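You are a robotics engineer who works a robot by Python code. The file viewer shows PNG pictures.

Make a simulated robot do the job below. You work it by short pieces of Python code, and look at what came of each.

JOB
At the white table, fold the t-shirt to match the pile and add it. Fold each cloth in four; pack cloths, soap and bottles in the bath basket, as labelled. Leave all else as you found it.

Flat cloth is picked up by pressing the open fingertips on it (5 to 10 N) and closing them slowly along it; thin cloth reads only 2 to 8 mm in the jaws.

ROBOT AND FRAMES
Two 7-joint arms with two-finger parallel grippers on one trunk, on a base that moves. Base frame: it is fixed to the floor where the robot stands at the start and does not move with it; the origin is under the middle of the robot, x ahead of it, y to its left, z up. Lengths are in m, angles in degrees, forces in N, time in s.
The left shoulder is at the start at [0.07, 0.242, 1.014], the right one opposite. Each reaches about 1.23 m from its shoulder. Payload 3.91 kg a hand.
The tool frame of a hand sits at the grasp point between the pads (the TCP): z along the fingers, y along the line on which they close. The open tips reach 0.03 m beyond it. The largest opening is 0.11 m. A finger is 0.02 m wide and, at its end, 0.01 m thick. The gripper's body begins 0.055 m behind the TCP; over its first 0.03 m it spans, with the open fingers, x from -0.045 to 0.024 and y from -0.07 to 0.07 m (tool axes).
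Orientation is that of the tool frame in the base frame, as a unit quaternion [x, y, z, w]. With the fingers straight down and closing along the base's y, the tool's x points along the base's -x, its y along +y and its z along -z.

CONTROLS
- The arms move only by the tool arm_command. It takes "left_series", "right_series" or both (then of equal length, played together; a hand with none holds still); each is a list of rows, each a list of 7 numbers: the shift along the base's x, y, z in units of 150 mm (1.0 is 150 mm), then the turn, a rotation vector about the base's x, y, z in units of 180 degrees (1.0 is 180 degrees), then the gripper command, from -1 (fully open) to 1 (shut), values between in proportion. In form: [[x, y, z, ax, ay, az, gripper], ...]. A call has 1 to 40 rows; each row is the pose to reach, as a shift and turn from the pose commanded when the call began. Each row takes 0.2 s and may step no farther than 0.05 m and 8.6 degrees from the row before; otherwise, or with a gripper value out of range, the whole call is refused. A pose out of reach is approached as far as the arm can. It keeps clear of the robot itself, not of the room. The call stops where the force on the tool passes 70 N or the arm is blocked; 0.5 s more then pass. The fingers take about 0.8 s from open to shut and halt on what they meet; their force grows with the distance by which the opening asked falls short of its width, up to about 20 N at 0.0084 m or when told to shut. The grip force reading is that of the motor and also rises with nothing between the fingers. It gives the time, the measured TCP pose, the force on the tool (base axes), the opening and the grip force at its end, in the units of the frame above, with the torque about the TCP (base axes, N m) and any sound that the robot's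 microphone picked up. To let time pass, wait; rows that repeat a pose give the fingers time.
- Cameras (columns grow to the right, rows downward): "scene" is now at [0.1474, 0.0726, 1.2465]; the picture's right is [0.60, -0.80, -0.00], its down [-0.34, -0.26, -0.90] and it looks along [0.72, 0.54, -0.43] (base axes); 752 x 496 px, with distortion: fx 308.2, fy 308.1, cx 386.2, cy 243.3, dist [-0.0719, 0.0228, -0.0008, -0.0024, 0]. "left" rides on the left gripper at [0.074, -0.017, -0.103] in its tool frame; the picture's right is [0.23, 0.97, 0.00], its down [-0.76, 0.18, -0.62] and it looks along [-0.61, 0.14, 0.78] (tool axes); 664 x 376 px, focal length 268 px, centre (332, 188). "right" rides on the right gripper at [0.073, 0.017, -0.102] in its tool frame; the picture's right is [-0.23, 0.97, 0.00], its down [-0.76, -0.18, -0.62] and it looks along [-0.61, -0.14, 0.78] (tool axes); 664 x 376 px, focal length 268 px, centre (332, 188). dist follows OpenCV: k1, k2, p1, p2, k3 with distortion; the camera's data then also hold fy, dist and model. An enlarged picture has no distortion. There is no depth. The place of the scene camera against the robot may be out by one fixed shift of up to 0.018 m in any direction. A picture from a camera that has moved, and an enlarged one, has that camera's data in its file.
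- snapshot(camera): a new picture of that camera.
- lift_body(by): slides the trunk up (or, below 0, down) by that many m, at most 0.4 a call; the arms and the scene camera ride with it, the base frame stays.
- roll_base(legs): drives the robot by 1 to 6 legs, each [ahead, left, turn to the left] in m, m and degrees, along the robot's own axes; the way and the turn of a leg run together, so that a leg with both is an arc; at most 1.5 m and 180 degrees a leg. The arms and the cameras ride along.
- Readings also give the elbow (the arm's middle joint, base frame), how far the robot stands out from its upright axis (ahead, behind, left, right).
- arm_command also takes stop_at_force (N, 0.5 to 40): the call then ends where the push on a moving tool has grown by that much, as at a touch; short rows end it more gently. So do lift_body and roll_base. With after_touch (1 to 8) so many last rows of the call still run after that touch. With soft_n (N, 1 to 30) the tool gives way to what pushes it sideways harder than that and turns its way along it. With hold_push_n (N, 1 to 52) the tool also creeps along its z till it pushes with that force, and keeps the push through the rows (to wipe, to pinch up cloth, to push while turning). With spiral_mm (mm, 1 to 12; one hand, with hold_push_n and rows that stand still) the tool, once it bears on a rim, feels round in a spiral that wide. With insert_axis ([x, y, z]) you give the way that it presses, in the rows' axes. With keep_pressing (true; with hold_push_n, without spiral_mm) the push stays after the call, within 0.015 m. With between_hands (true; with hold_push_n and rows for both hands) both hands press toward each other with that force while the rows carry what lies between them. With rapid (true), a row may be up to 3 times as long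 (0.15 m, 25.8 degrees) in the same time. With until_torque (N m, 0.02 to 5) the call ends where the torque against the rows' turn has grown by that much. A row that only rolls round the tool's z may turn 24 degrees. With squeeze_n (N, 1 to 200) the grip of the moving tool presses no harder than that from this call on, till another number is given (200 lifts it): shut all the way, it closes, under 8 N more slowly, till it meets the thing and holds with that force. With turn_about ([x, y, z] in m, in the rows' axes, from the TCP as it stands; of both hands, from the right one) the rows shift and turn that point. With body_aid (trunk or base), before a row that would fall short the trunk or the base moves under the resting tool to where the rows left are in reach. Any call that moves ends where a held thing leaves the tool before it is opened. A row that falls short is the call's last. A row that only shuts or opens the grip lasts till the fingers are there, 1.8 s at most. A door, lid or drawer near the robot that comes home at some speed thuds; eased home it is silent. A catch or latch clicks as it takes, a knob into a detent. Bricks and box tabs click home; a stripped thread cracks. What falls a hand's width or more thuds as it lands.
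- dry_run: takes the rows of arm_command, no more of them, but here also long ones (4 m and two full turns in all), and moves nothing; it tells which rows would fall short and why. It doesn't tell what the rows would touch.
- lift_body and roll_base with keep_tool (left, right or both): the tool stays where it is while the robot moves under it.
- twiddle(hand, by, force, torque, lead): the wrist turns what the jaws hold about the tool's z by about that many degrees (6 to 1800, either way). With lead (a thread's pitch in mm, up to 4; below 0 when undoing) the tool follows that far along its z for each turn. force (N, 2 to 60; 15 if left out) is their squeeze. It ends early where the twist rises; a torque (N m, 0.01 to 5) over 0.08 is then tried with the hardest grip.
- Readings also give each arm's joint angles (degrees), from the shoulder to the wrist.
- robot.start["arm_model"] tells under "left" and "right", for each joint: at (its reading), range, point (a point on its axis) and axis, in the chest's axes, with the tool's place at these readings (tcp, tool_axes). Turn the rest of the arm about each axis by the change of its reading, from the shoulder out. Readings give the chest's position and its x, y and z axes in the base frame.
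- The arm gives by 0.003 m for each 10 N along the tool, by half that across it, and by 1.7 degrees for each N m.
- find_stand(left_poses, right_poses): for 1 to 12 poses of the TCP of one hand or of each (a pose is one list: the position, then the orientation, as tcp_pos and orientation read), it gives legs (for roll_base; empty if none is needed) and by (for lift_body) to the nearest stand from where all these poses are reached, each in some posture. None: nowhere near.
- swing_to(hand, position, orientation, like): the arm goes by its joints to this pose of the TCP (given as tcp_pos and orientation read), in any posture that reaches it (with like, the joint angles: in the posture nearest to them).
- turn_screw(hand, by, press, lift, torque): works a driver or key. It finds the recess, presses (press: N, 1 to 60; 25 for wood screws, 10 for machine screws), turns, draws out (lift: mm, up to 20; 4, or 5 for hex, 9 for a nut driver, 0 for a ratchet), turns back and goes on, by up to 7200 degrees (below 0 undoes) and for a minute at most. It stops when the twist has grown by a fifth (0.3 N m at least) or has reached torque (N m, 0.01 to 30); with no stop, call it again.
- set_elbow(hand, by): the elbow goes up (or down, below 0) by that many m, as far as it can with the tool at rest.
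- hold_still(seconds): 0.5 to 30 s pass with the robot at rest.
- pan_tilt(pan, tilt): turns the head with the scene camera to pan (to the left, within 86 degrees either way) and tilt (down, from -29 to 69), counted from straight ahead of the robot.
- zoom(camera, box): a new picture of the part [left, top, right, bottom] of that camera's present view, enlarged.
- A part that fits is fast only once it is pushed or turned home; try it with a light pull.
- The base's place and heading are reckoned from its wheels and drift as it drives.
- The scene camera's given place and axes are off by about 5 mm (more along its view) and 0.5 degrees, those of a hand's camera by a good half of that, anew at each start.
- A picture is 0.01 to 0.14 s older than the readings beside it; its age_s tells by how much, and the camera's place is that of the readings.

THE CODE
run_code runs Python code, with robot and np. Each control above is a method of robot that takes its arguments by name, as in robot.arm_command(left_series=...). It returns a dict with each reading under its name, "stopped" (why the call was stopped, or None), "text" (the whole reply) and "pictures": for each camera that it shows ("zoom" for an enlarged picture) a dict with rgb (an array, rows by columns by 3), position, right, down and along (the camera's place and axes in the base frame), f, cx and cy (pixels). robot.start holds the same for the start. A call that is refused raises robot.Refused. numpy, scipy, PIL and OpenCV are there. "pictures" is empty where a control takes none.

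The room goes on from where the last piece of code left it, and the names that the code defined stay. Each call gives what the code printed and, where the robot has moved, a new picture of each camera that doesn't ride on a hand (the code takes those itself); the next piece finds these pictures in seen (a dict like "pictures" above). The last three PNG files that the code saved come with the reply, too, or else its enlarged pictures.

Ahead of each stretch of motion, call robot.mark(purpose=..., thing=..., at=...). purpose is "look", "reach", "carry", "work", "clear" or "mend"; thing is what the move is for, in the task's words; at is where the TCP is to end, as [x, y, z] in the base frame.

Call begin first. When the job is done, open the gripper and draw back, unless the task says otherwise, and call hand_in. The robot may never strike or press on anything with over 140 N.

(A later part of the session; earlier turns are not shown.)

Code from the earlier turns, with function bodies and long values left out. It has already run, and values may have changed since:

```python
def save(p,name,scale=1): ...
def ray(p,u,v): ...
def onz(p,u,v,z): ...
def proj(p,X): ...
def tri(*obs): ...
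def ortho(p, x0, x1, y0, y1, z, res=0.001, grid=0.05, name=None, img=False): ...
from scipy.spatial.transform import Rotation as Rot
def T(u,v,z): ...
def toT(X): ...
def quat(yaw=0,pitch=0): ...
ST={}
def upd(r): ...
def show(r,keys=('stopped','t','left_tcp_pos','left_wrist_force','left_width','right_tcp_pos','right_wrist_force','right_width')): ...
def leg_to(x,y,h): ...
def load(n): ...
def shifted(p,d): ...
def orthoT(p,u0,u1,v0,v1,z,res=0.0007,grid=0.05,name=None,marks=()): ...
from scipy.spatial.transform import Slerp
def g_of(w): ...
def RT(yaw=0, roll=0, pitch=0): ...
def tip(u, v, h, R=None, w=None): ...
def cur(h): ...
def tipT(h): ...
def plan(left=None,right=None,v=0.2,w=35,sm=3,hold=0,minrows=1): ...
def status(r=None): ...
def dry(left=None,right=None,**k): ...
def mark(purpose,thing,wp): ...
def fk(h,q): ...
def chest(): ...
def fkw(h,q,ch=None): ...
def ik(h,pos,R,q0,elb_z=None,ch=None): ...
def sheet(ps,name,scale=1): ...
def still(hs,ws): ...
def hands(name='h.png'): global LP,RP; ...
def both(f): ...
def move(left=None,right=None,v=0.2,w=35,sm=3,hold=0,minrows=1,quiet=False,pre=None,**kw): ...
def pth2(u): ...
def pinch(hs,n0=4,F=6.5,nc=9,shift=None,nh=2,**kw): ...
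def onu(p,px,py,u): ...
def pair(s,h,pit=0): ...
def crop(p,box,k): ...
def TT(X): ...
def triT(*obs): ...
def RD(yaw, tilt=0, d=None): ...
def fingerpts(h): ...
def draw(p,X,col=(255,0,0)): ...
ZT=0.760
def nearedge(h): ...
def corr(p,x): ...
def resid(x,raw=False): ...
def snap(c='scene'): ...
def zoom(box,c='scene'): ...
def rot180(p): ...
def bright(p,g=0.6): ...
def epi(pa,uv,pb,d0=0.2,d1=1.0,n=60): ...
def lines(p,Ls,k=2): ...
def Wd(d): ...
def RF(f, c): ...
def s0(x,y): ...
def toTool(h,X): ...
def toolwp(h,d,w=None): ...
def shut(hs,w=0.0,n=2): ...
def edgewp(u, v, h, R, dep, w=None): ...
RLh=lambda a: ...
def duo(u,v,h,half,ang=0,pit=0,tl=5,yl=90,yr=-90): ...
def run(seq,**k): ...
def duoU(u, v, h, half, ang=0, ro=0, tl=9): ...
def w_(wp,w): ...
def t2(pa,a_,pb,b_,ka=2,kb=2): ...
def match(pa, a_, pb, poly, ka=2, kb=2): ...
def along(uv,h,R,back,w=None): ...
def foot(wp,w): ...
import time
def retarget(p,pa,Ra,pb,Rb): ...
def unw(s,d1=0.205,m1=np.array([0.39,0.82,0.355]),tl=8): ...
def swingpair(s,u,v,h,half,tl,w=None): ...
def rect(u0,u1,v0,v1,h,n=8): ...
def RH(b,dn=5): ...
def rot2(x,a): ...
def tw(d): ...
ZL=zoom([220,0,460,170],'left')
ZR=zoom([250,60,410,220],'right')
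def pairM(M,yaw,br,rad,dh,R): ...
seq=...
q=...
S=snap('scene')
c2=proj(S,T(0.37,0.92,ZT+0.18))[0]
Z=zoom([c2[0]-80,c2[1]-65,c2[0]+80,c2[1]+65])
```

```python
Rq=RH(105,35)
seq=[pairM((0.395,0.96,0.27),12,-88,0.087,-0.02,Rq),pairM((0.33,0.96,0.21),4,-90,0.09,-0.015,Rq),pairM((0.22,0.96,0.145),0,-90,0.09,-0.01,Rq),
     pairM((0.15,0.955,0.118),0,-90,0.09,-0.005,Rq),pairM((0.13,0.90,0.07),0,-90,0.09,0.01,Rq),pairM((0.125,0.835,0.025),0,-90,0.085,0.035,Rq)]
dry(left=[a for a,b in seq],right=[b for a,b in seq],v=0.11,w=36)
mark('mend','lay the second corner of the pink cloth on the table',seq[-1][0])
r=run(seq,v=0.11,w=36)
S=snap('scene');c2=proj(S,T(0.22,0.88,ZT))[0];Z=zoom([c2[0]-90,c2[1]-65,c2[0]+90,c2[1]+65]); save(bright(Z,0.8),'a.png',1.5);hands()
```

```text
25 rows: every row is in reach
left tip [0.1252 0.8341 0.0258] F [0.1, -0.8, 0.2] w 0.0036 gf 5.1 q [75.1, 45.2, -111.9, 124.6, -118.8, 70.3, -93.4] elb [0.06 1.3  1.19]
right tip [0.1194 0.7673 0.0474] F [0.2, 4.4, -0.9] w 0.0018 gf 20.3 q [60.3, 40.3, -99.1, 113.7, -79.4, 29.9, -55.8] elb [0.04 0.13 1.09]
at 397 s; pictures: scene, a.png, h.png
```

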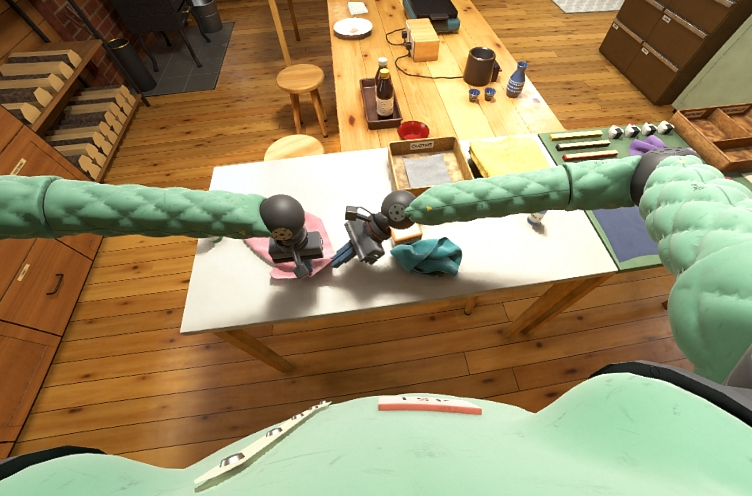

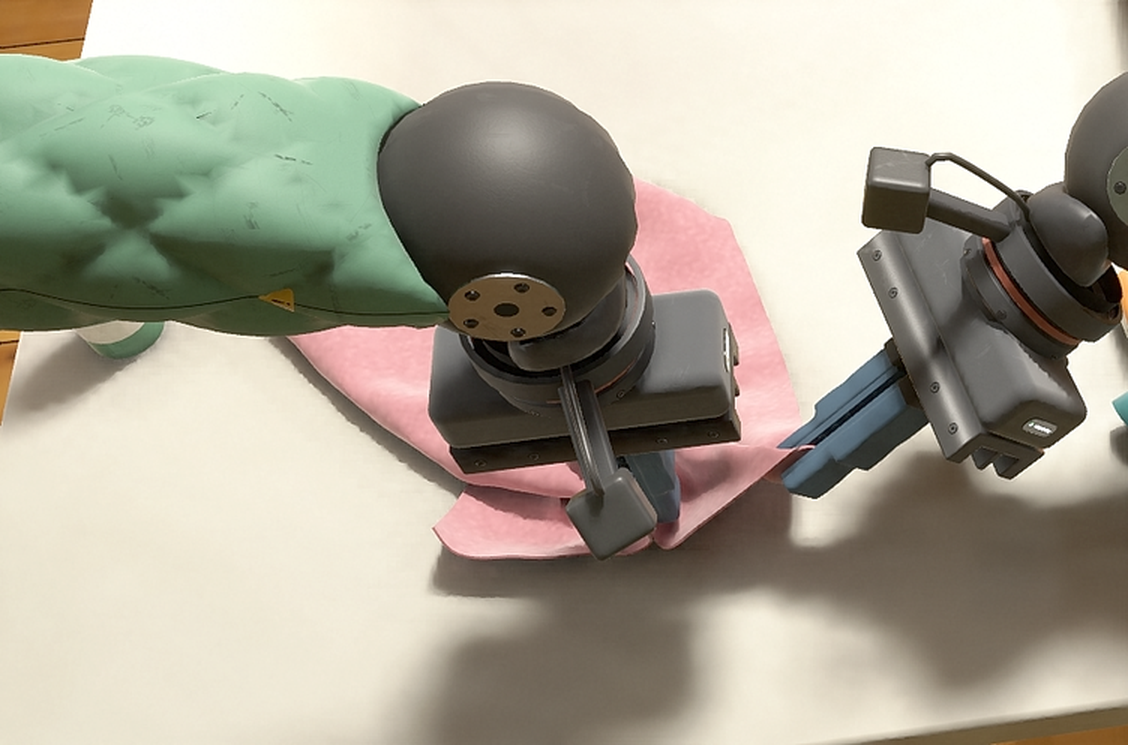

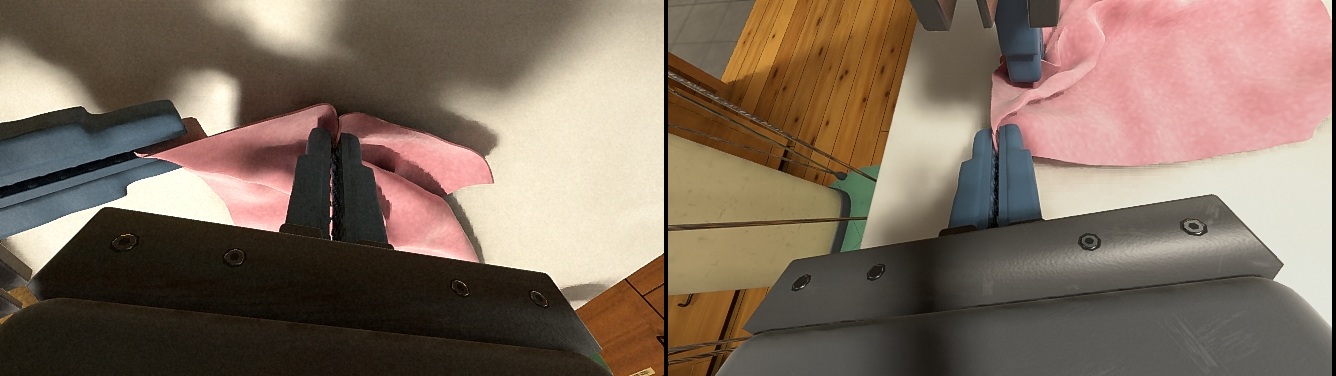

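```python
Bc=t2(LP,(493,182),Z,(434,528),1,1.5);print(Bc, t2(LP,(484,157),Z,(455,555),1,1.5))
b=Bc[0]
Lw=[tip(0.125,0.836,0.06,RT(0)),tip(0.123,0.87,0.08,RT(40),0.04),tip(b[0]+0.0,b[1]-0.02,0.06,RD(90,5,(0,-1)),0.045)]
mark('mend','second corner of the pink cloth',Lw[-1])
r=move(left=Lw,v=[0.08,0.12,0.12],w=38,pre=0.018)
time.sleep(0.5)
S=snap('scene');c2=proj(S,T(0.15,0.89,ZT))[0];Z=zoom([c2[0]-55,c2[1]-40,c2[0]+55,c2[1]+40]); save(bright(Z,0.8),'a.png',1.5);hands()
ZL=zoom([200,0,470,200],'left');save(bright(ZL,0.9),'b.png',2)
```

```text
(array([0.1256, 0.9316, 0.0302]), [0.0006, 0.0006]) (array([0.1161, 0.9251, 0.0194]), [0.0008, 0.0008])
left tip [0.1251 0.9123 0.0596] F [0.1, 0.2, -0.6] w 0.0457 gf 0.0 q [67.7, 58.7, -99.8, 128.0, -116.4, 70.6, -16.1] elb [-0.04  1.38  1.19]
right tip [0.1193 0.7678 0.0476] F [0.8, 3.8, 0.3] w 0.0018 gf 19.7 q [60.3, 40.4, -99.0, 113.6, -79.2, 30.0, -56.0] elb [0.04 0.13 1.09]
at 402 s; pictures: scene, a.png, h.png, b.png
```

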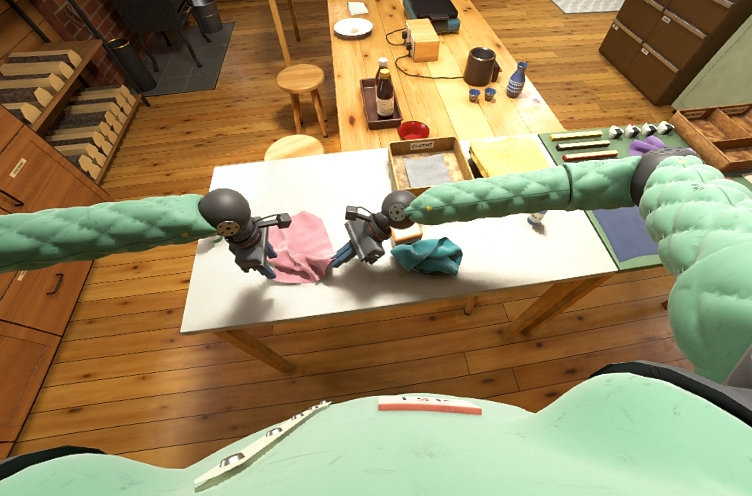

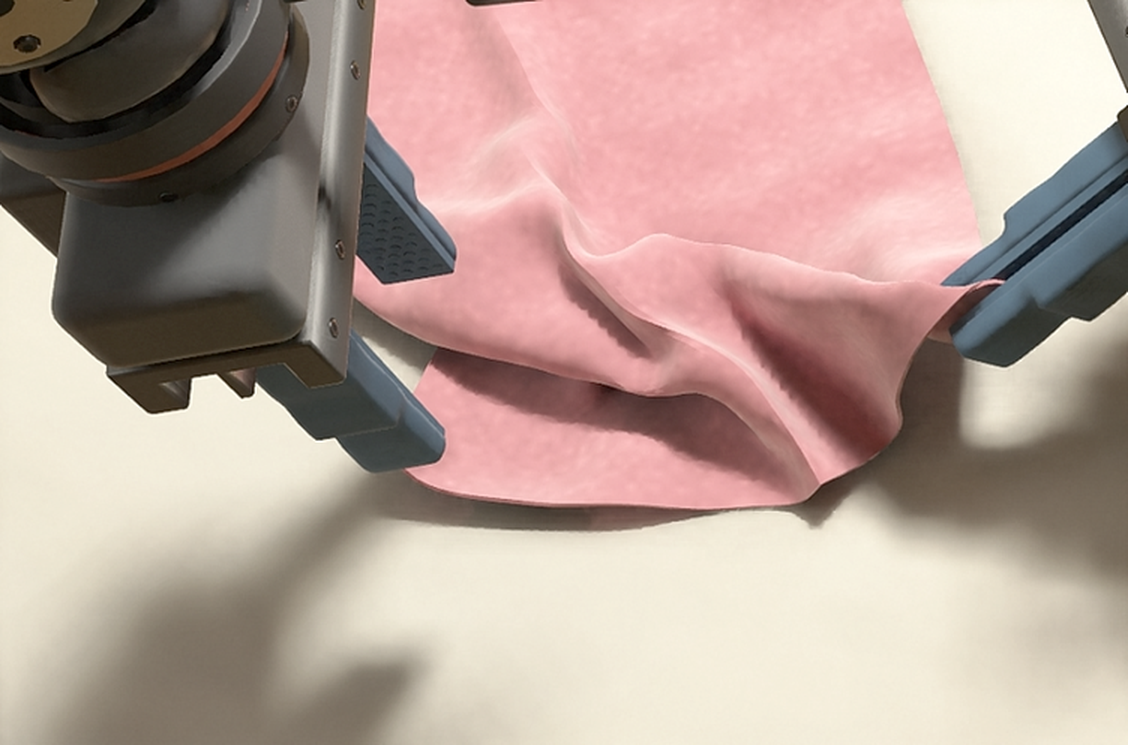

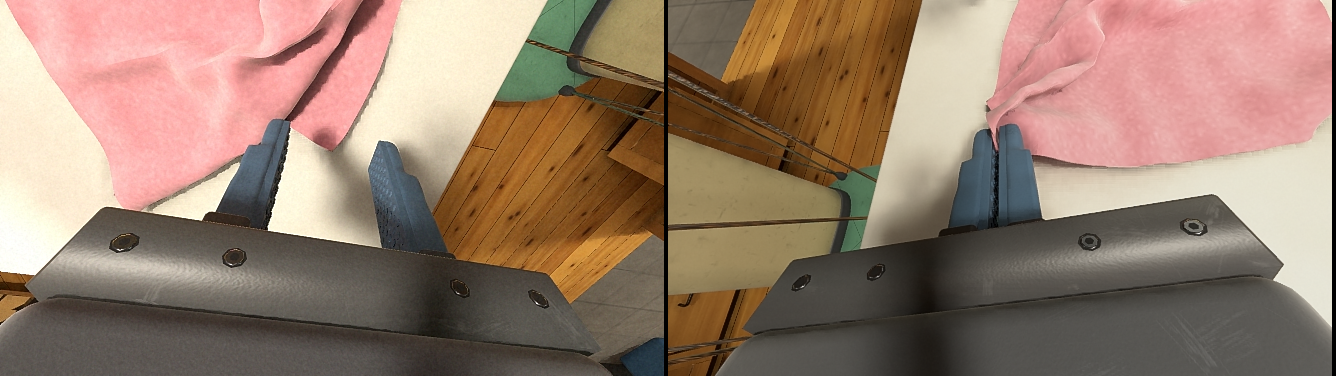

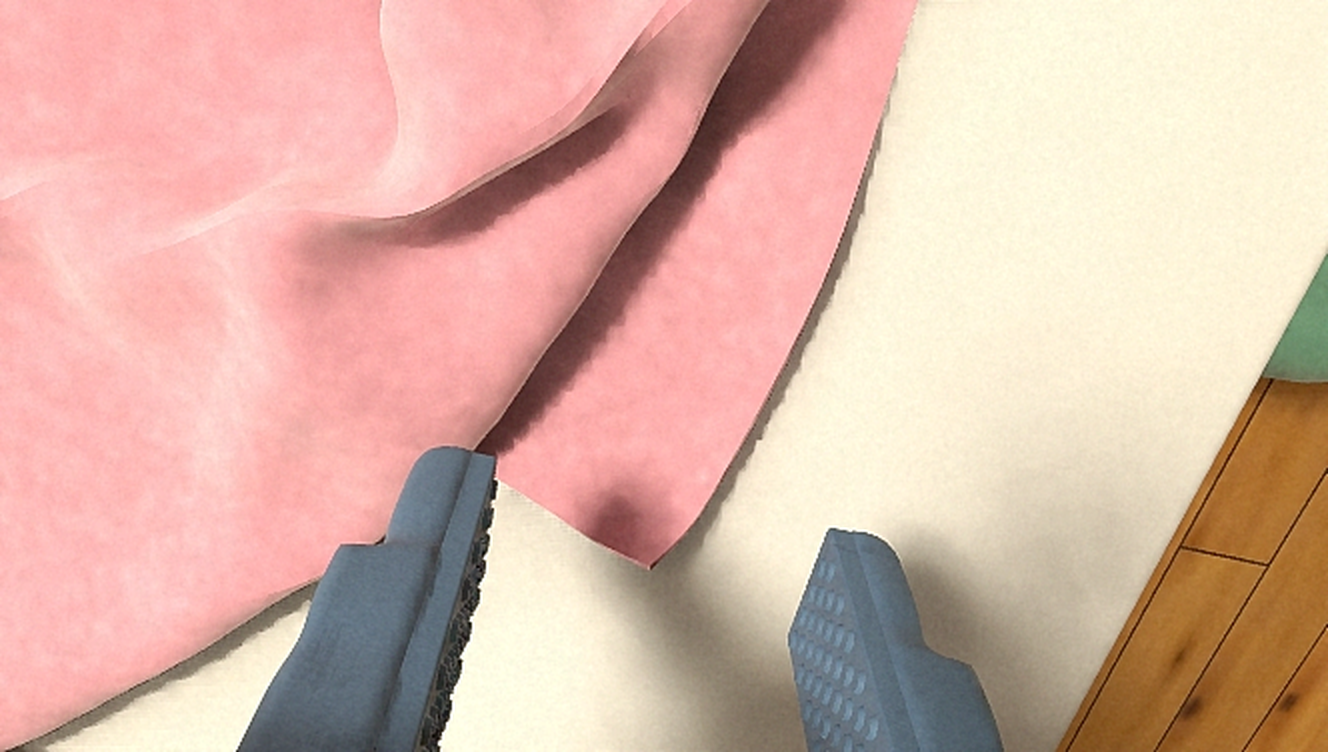

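```python
edgeS=[(405,470),(440,492),(500,501),(600,506),(700,509),(800,502)]
for a in [(695,520),(745,430),(810,315),(860,190),(900,50)]: print('edge',match(ZL,a,Z,edgeS,2,1.5))
lobeS=[(358,300),(420,338),(520,366),(620,388),(650,395),(700,395),(760,440)]
for a in [(485,435),(540,355),(610,255),(680,160)]: print('lobe',match(ZL,a,Z,lobeS,2,1.5))
for a in [(500,480),(570,525)]: print('side',match(ZL,a,Z,[(437,347),(412,390),(395,425)],2,1.5))
print('tip',[TT(onz(ZL,652/2,568/2,ZT+h)) for h in (0.01,0.02,0.03)])
```

```text
edge (array([0.1127, 0.9248, 0.0119]), np.float64(0.0), array([427., 484.]))
edge (array([0.1073, 0.9066, 0.0072]), np.float64(0.0001), array([498., 501.]))
edge (array([0.1019, 0.8836, 0.0089]), np.float64(0.0002), array([579., 505.]))
edge (array([0.0993, 0.8626, 0.0061]), np.float64(0.0), array([659., 508.]))
edge (array([0.0988, 0.8419, 0.0015]), np.float64(0.0002), array([738., 506.]))
lobe (array([0.1555, 0.918 , 0.0087]), np.float64(0.0), array([464., 350.]))
lobe (array([0.1478, 0.9011, 0.0087]), np.float64(0.0001), array([523., 367.]))
lobe (array([0.1389, 0.8813, 0.0113]), np.float64(0.0), array([589., 381.]))
lobe (array([0.131 , 0.8645, 0.0142]), np.float64(0.0), array([646., 394.]))
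side (array([0.151 , 0.9217, 0.0203]), np.float64(0.0), array([437., 347.]))
side (array([0.137 , 0.9256, 0.0247]), np.float64(0.0), array([415., 386.]))
tip [array([0.1184, 0.9377, 0.01  ]), array([0.1198, 0.933 , 0.02  ]), array([0.1211, 0.9284, 0.03  ])]
at 402 s; pictures: none, as the robot has not moved
```

```python
wl=tip(0.117,0.911,0.012,RD(75,3,(-0.26,-0.966)),0.034)
r=move(left=[tip(0.118,0.911,0.035,wl[1],0.034),wl],v=0.08,sm=2,quiet=True)
r=pinch(['left'],n0=4,F=6,nc=7)
ZL=zoom([230,40,440,200],'left');save(bright(ZL,0.9),'b.png',1.5)
Z=zoom([c2[0]-55,c2[1]-40,c2[0]+55,c2[1]+40]); save(bright(Z,0.8),'a.png',1.3)
```

```text
left tip [0.1173 0.9101 0.0016] F [-0.7, -1.2, 6.0] w 0.0065 gf 5.0 q [65.8, 55.8, -104.2, 124.7, -121.6, 68.6, -28.5] elb [-0.03  1.36  1.17]
right tip [0.1193 0.7676 0.0477] F [0.2, 3.8, 0.4] w 0.0018 gf 20.0 q [60.3, 40.4, -99.0, 113.6, -79.2, 30.0, -55.9] elb [0.04 0.13 1.09]
at 412 s; pictures: scene, b.png, a.png
```

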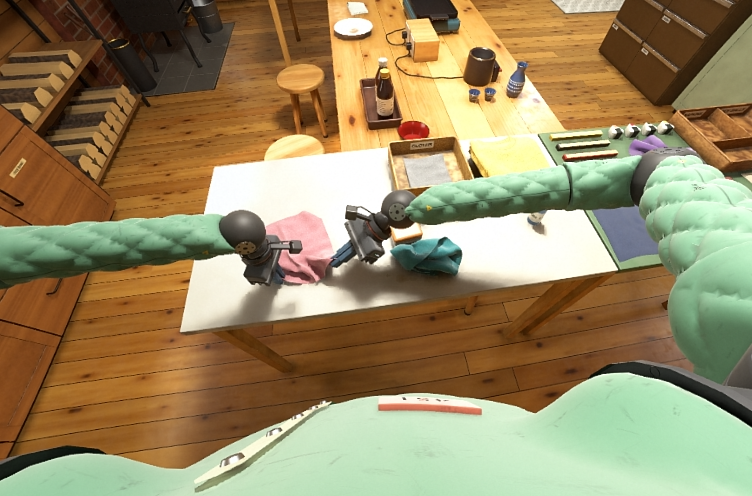

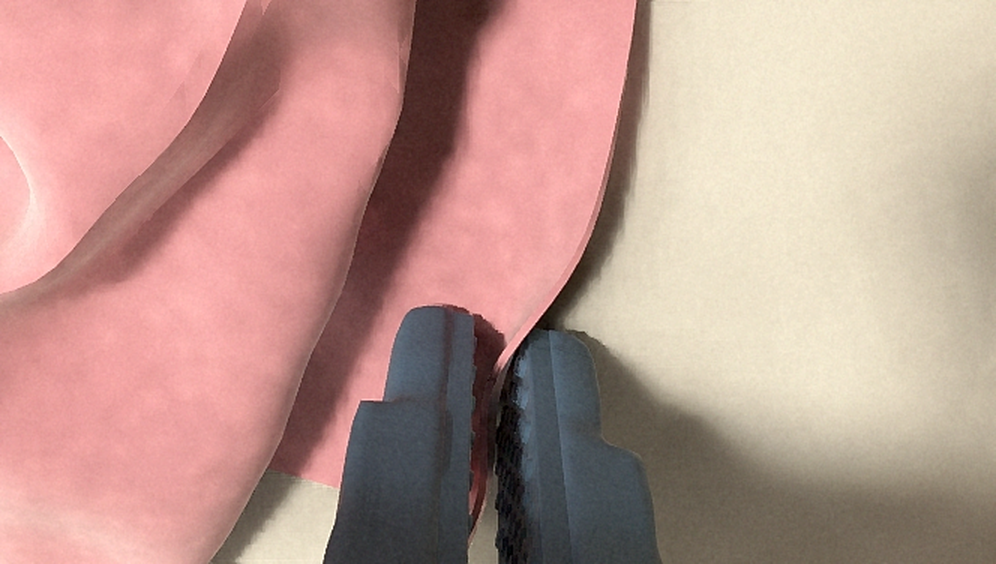

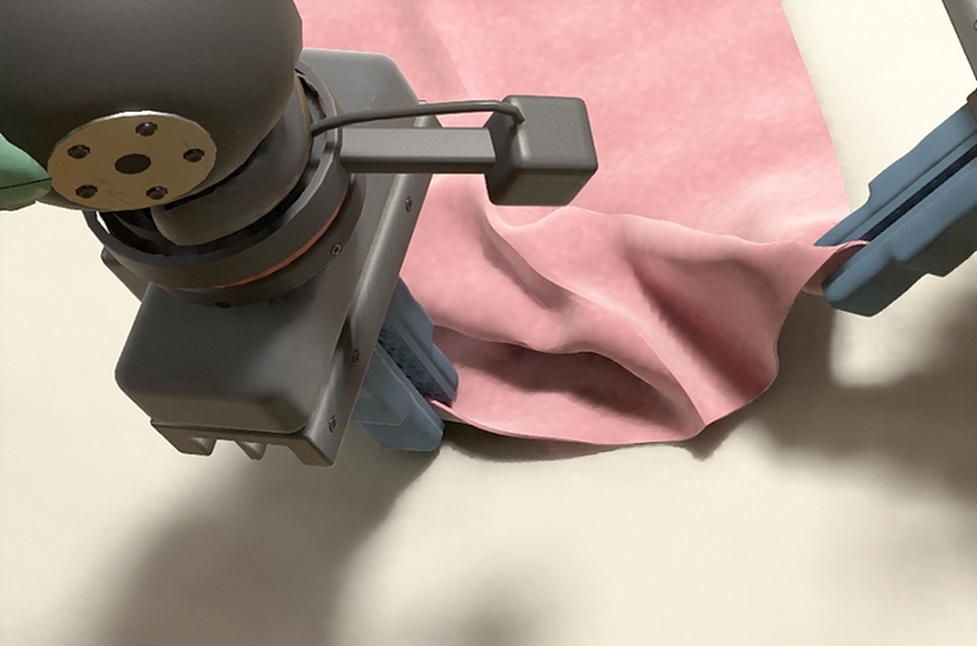

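```python
dz=0.001/0.15
r=upd(robot.arm_command(left_series=[[0,0,dz,0,0,0,g_of(0.0105)],[0,0,dz,0,0,0,1.0],[0,0,dz,0,0,0,1.0]]));status(r)
ZL=zoom([230,40,440,200],'left');save(bright(ZL,0.9),'b.png',1.5)
```

```text
left tip [0.1172 0.91   0.0015] F [-1.5, 0.4, 5.9] w 0.0018 gf 18.5 q [65.9, 55.8, -104.2, 124.7, -121.6, 68.6, -29.0] elb [-0.03  1.36  1.17]
right tip [0.1193 0.7678 0.0477] F [0.6, 3.5, 0.4] w 0.0018 gf 20.4 q [60.3, 40.4, -99.0, 113.6, -79.2, 30.0, -55.9] elb [0.04 0.13 1.09]
at 413 s; pictures: scene, b.png
```

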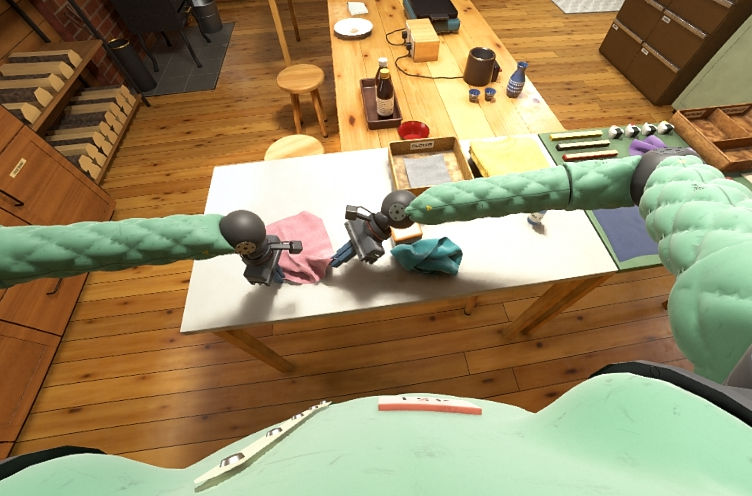

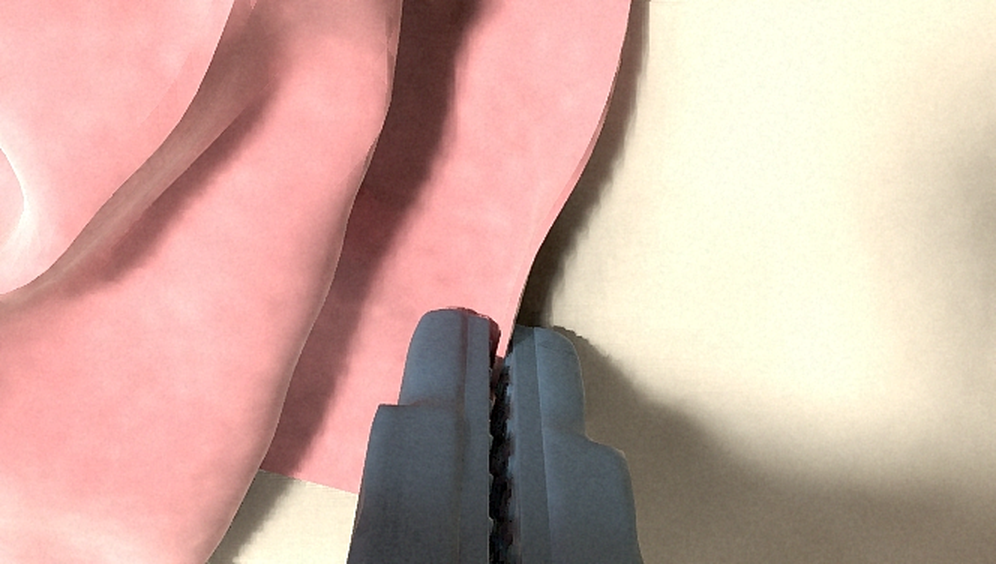

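```python
pr,Rr=cur('right');pL,RL=cur('left')
aE,bE=duo(0.385,0.825,0.30,0.109)
slr=Slerp([0,1],Rot.concatenate([Rr,bE[1]]));sll=Slerp([0,1],Rot.concatenate([RL,aE[1]]))
Lw=[tip(0.12,0.912,0.04,sll(0.2)),tip(0.18,0.925,0.14,sll(0.6)),tip(0.28,0.932,0.25,sll(1)),aE]
Rw=[tip(0.12,0.76,0.065,slr(0.12)),tip(0.18,0.738,0.15,slr(0.5)),tip(0.28,0.722,0.25,slr(0.85)),bE]
dry(left=Lw,right=Rw,v=0.12,w=30)
mark('work','spread the pink cloth',bE)
r=move(left=Lw,right=Rw,v=[0.07,0.12,0.13,0.12],w=30)
time.sleep(1.0)
S=snap('scene');c2=proj(S,T(0.38,0.82,ZT+0.2))[0]
Z=zoom([c2[0]-100,max(0,c2[1]-80),c2[0]+100,c2[1]+70]); save(bright(Z,0.8),'a.png',1.6)
ZL=zoom([250,0,420,180],'left');ZR=zoom([240,0,410,180],'right');sheet([bright(ZL,1.2),bright(ZR,0.7)],'b.png')
```

```text
20 rows: every row is in reach
left tip [0.3852 0.9344 0.2979] F [0.0, -0.5, -0.3] w 0.0018 gf 17.7 q [85.8, 50.1, -87.5, 103.2, -90.2, 86.0, -36.6] elb [0.04 1.33 1.29]
right tip [0.3851 0.7168 0.2998] F [0.1, 1.4, 0.9] w 0.0018 gf 19.8 q [96.8, 26.2, -101.7, 97.0, -83.7, 75.6, -20.7] elb [0.16 0.25 1.37]
at 419 s; pictures: scene, a.png, b.png
```

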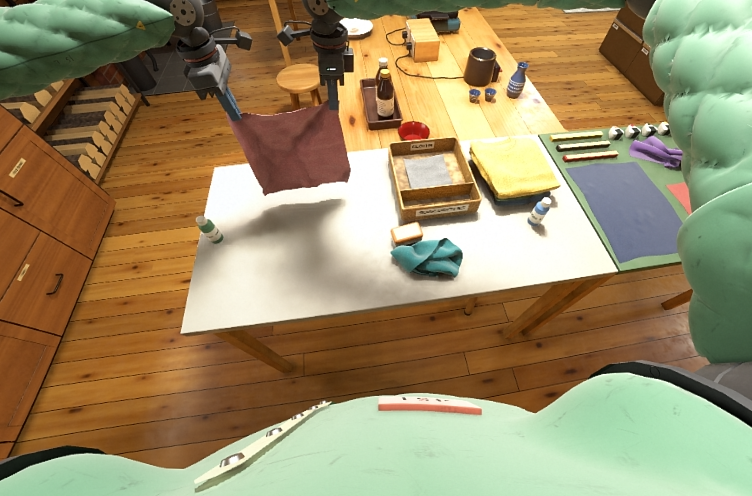

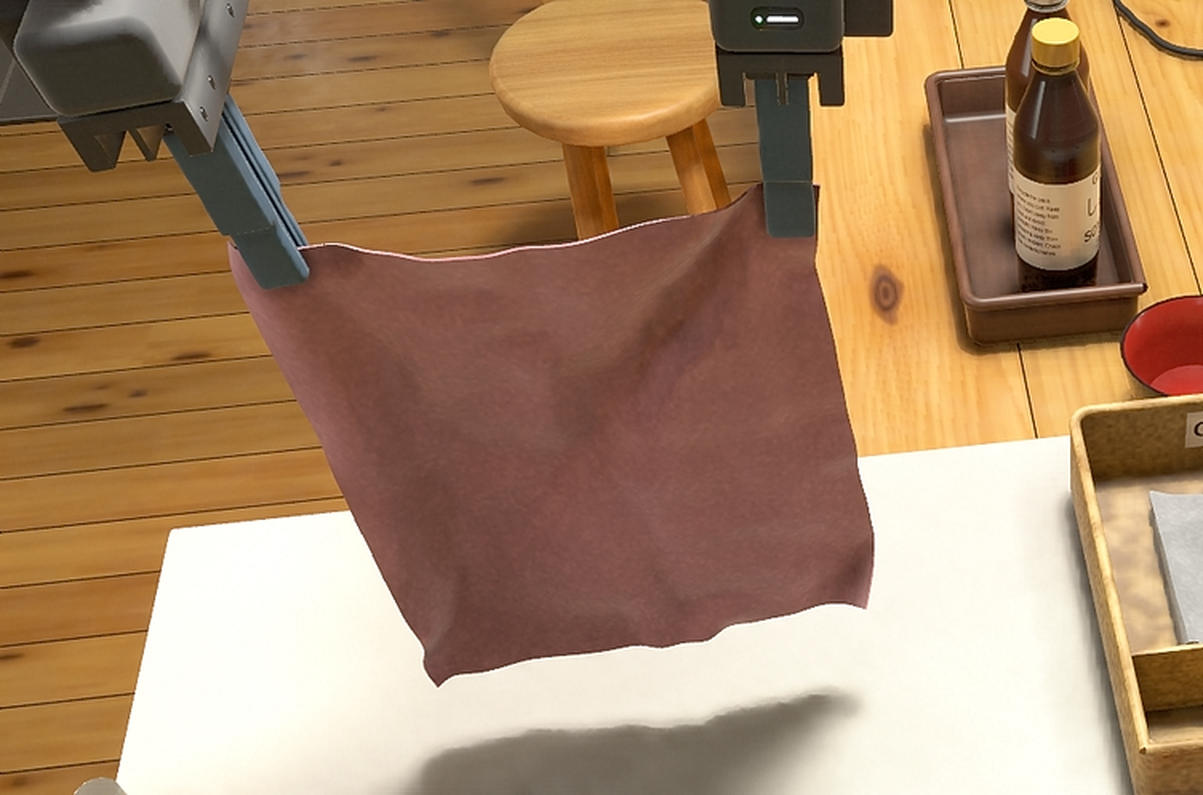

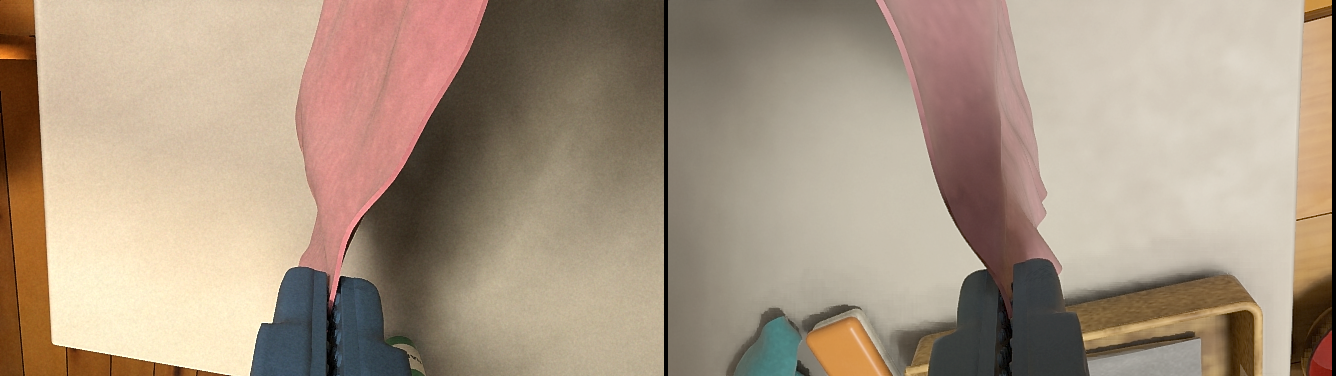

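```python
hf=0.1115
seq=[duo(0.377,0.825,0.252,hf,0,0),duo(0.343,0.825,0.225,hf,0,3),duo(0.25,0.825,0.137,hf,0,10),duo(0.167,0.825,0.056,hf,0,18),duo(0.116,0.825,0.011,hf,0,24)]
mark('work','lay the pink cloth flat',seq[-1][1])
r=run(seq,v=0.11,w=25,sm=3)
S=snap('scene');c=proj(S,T(0.24,0.825,ZT))[0]
Z=zoom([c[0]-110,c[1]-75,c[0]+110,c[1]+75]); save(bright(Z,0.8),'a.png',1.6); hands()
```

```text
left tip [0.1157 0.9365 0.0116] F [0.3, -0.1, -0.5] w 0.0018 gf 17.9 q [57.2, 63.3, -102.4, 132.9, -156.6, 63.7, -3.0] elb [-0.1   1.4   1.16]
right tip [0.1159 0.7128 0.0113] F [-0.4, 1.6, 0.5] w 0.0018 gf 19.5 q [76.4, 25.0, -121.7, 125.7, -149.6, 74.7, 27.8] elb [0.15 0.25 1.17]
at 424 s; pictures: scene, a.png, h.png
```

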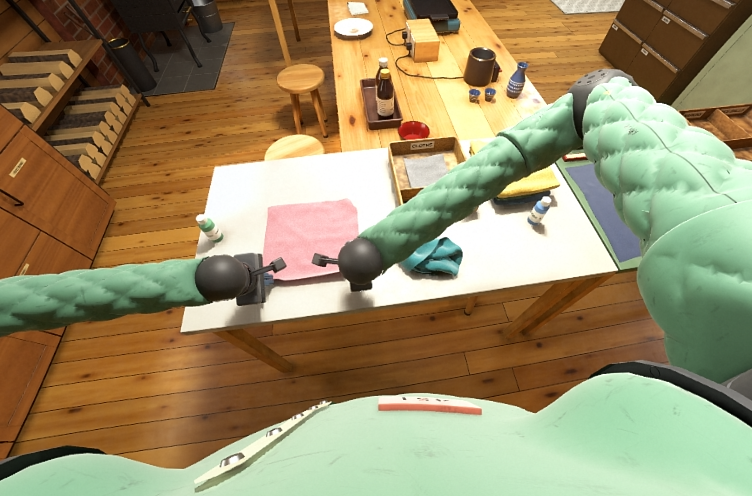

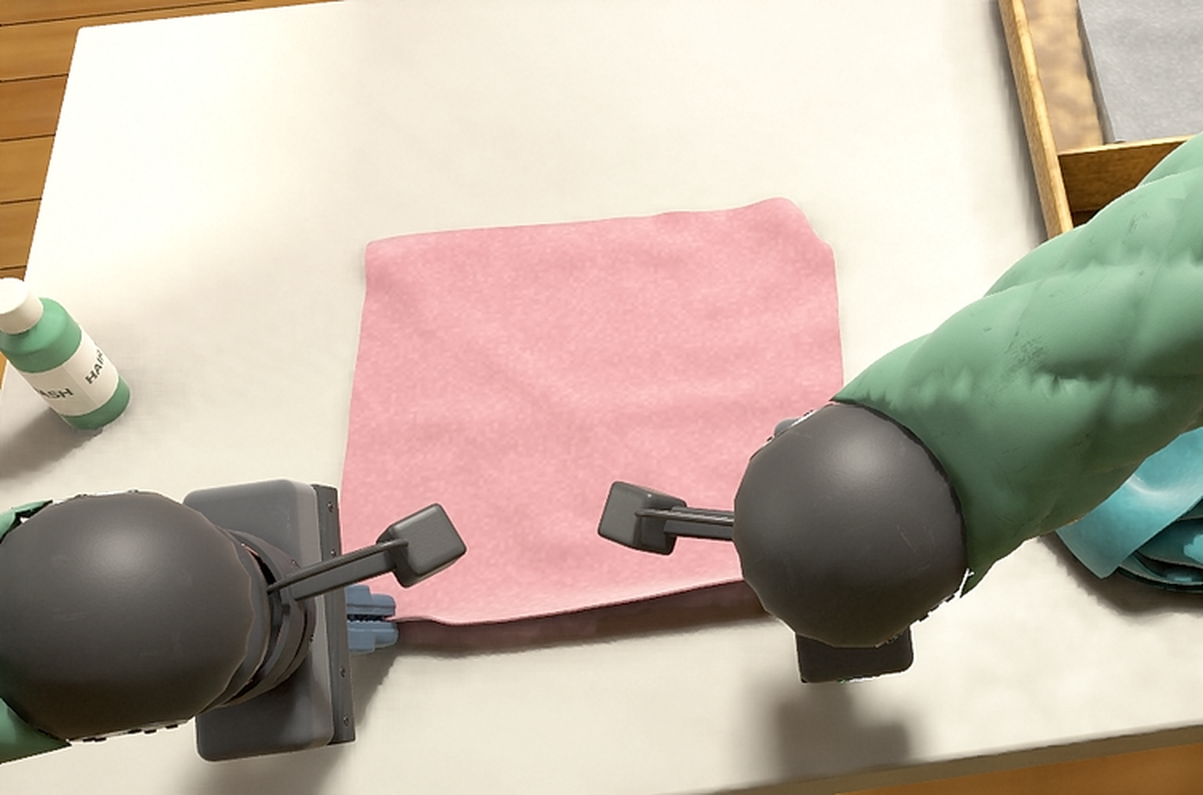

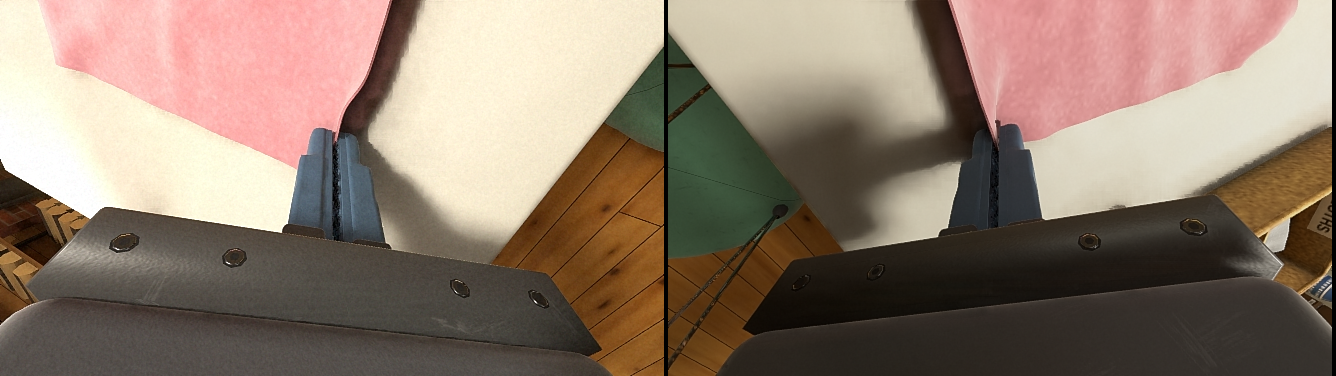

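```python
a1,b1=duo(0.104,0.825,0.022,hf,0,24);a2,b2=duo(0.096,0.825,0.052,hf,0,18);a3,b3=duo(0.232,0.83,0.05,0.111,0,0)
mark('reach','mid-line of the pink cloth',b3)
r=move(left=[a1,a2,w_(a3,0.045)],right=[b1,b2,w_(b3,0.045)],v=[0.07,0.1,0.15],pre=0.02)
S=snap('scene');Z=zoom([c[0]-110,c[1]-75,c[0]+110,c[1]+75]); save(bright(Z,0.8),'a.png',1.6); hands()
sheet([orthoT(LP,0.05,0.42,0.80,1.0,ZT+0.002,0.0005),orthoT(RP,0.05,0.42,0.65,0.85,ZT+0.002,0.0005)],'b.png')
```

```text
left tip [0.2327 0.9405 0.0502] F [-0.3, -0.4, -0.8] w 0.0439 gf 0.1 q [70.8, 56.2, -98.7, 115.5, -108.9, 68.2, -27.2] elb [-0.02  1.37  1.2 ]
right tip [0.2323 0.7189 0.05  ] F [-0.6, 2.3, 0.7] w 0.0439 gf 0.1 q [83.7, 26.2, -113.9, 108.9, -105.2, 61.8, -3.1] elb [0.16 0.24 1.24]
at 427 s; pictures: scene, a.png, h.png, b.png
```

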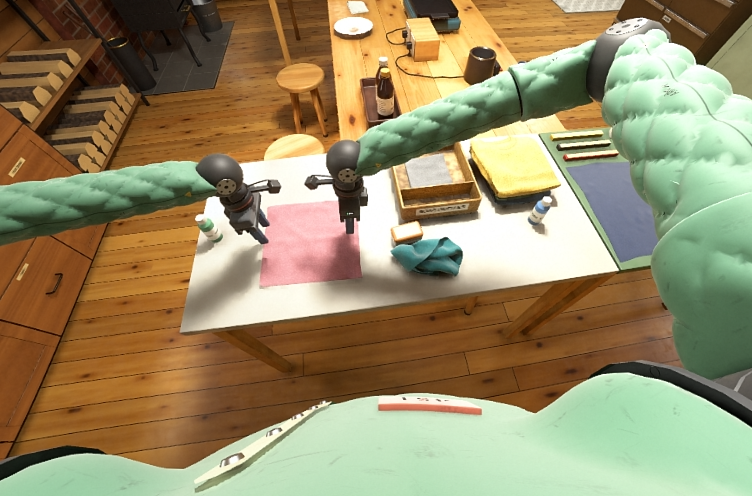

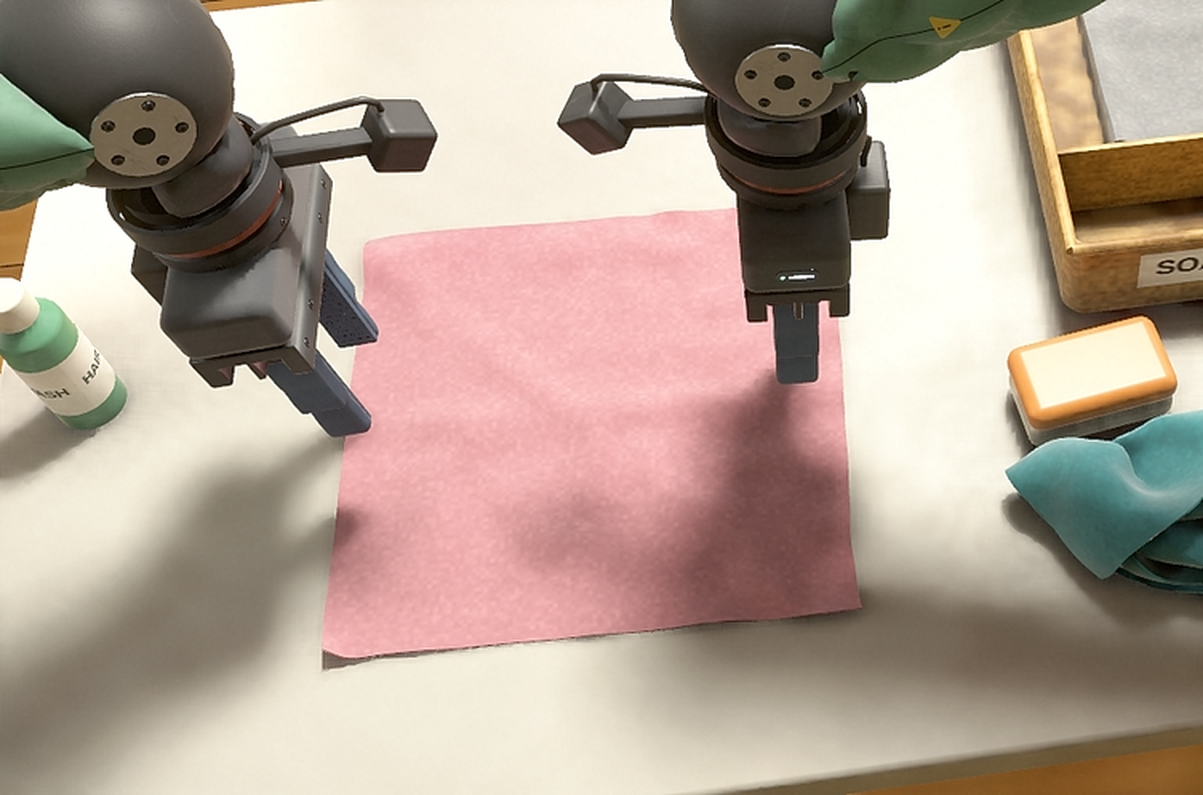

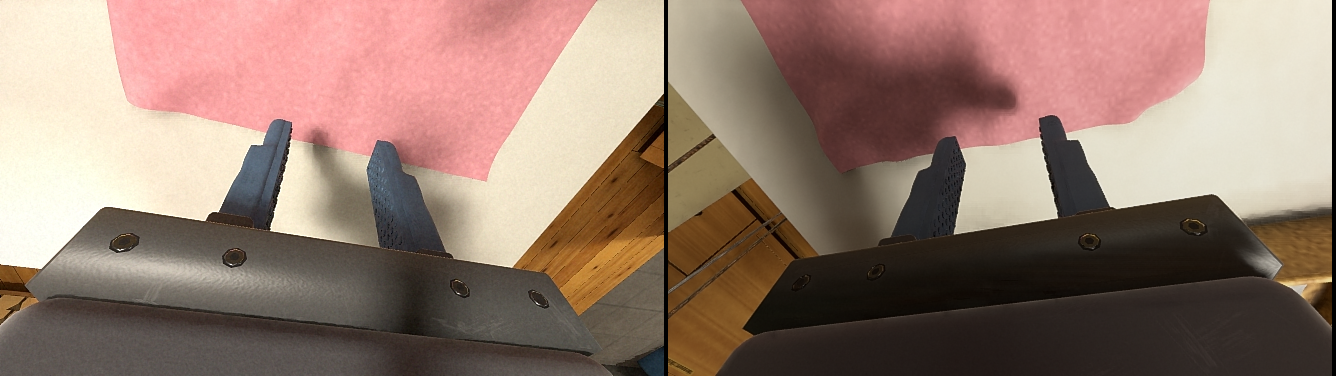

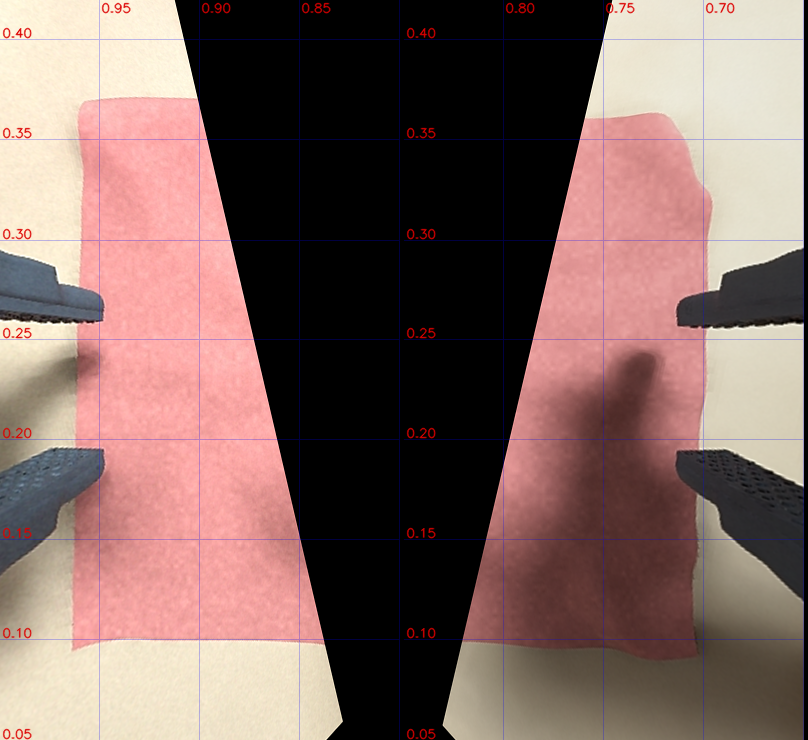

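```python
status()
assert abs(tipT('left')[2]-0.05)<0.003 and abs(tipT('right')[2]-0.05)<0.003
a,b=duo(0.2305,0.830,0.013,0.111,-2.3,0)
r=move(left=[a],right=[b],v=0.1,sm=2,quiet=True)
mark('work','pinch the mid-line of the pink cloth',b)
r=pinch(['left','right'],n0=4,F=6,nc=8)
hands()
```

```text
left tip [0.2327 0.9405 0.0502] F [-0.3, -0.4, -0.8] w 0.0439 gf 0.1 q [70.8, 56.2, -98.7, 115.5, -108.9, 68.2, -27.2] elb [-0.02  1.37  1.2 ]
right tip [0.2323 0.7189 0.05  ] F [-0.6, 2.3, 0.7] w 0.0439 gf 0.1 q [83.7, 26.2, -113.9, 108.9, -105.2, 61.8, -3.1] elb [0.16 0.24 1.24]
left tip [0.2353 0.9407 0.002 ] F [0.3, 0.2, 6.1] w 0.0025 gf 19.7 q [67.6, 54.3, -99.6, 111.7, -111.6, 65.4, -29.9] elb [-0.01  1.36  1.17]
right tip [0.2257 0.7207 0.0021] F [-0.3, 1.7, 6.8] w 0.0025 gf 19.8 q [80.4, 24.7, -115.6, 106.2, -108.6, 59.8, -0.4] elb [0.16 0.26 1.21]
at 432 s; pictures: scene, h.png
```

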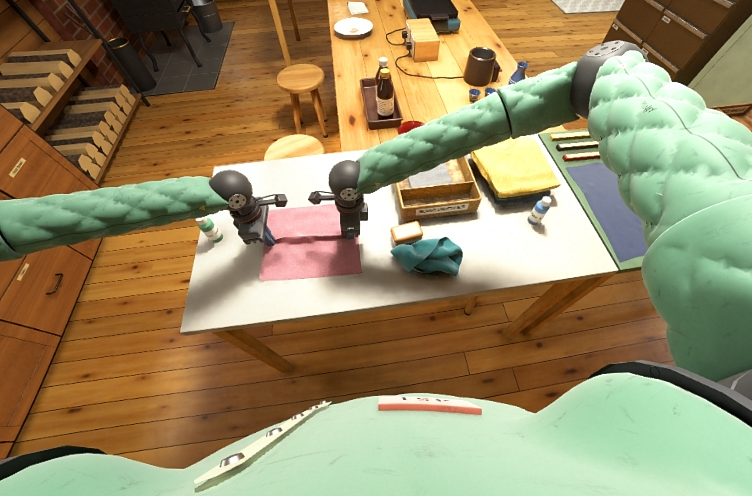

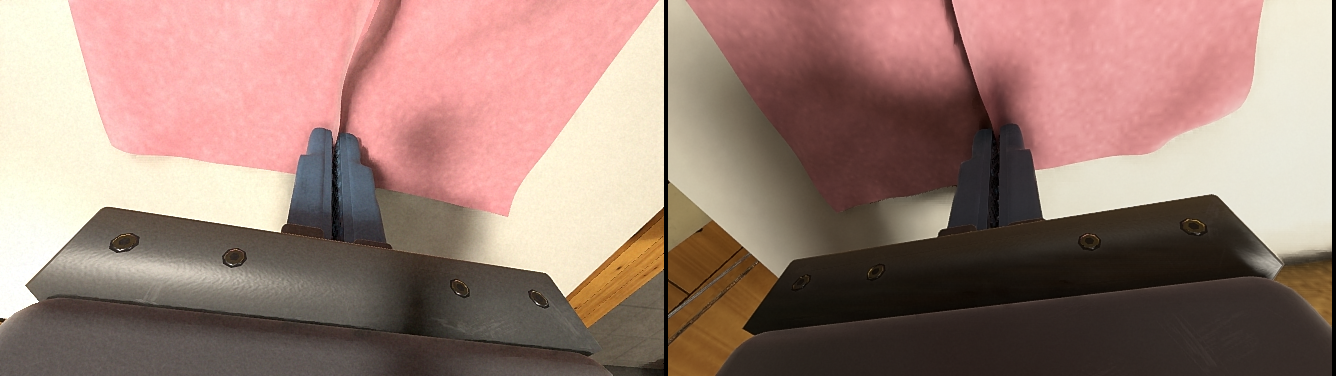

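```python
hf=0.1105
seq=[duo(0.229,0.83,0.03,hf,-2.1,0),duo(0.205,0.83,0.11,hf,-1,0),duo(0.155,0.83,0.15,hf,0,0)]
mark('work','fold the pink cloth in half',seq[-1][1])
r=run(seq,v=0.12,w=25)
time.sleep(0.8)
S=snap('scene');Z=zoom([c[0]-90,c[1]-45,c[0]+90,c[1]+55]); save(bright(Z,0.7),'a.png',1.6); hands()
```

```text
left tip [0.1547 0.9407 0.1474] F [0.2, -0.3, -0.3] w 0.0025 gf 20.6 q [74.7, 62.8, -96.0, 129.8, -106.7, 75.0, -21.0] elb [-0.06  1.4   1.23]
right tip [0.1555 0.7189 0.1482] F [-0.2, 2.0, 1.2] w 0.0025 gf 19.8 q [89.5, 28.6, -111.3, 122.6, -103.7, 67.3, 6.5] elb [0.16 0.22 1.29]
at 436 s; pictures: scene, a.png, h.png
```

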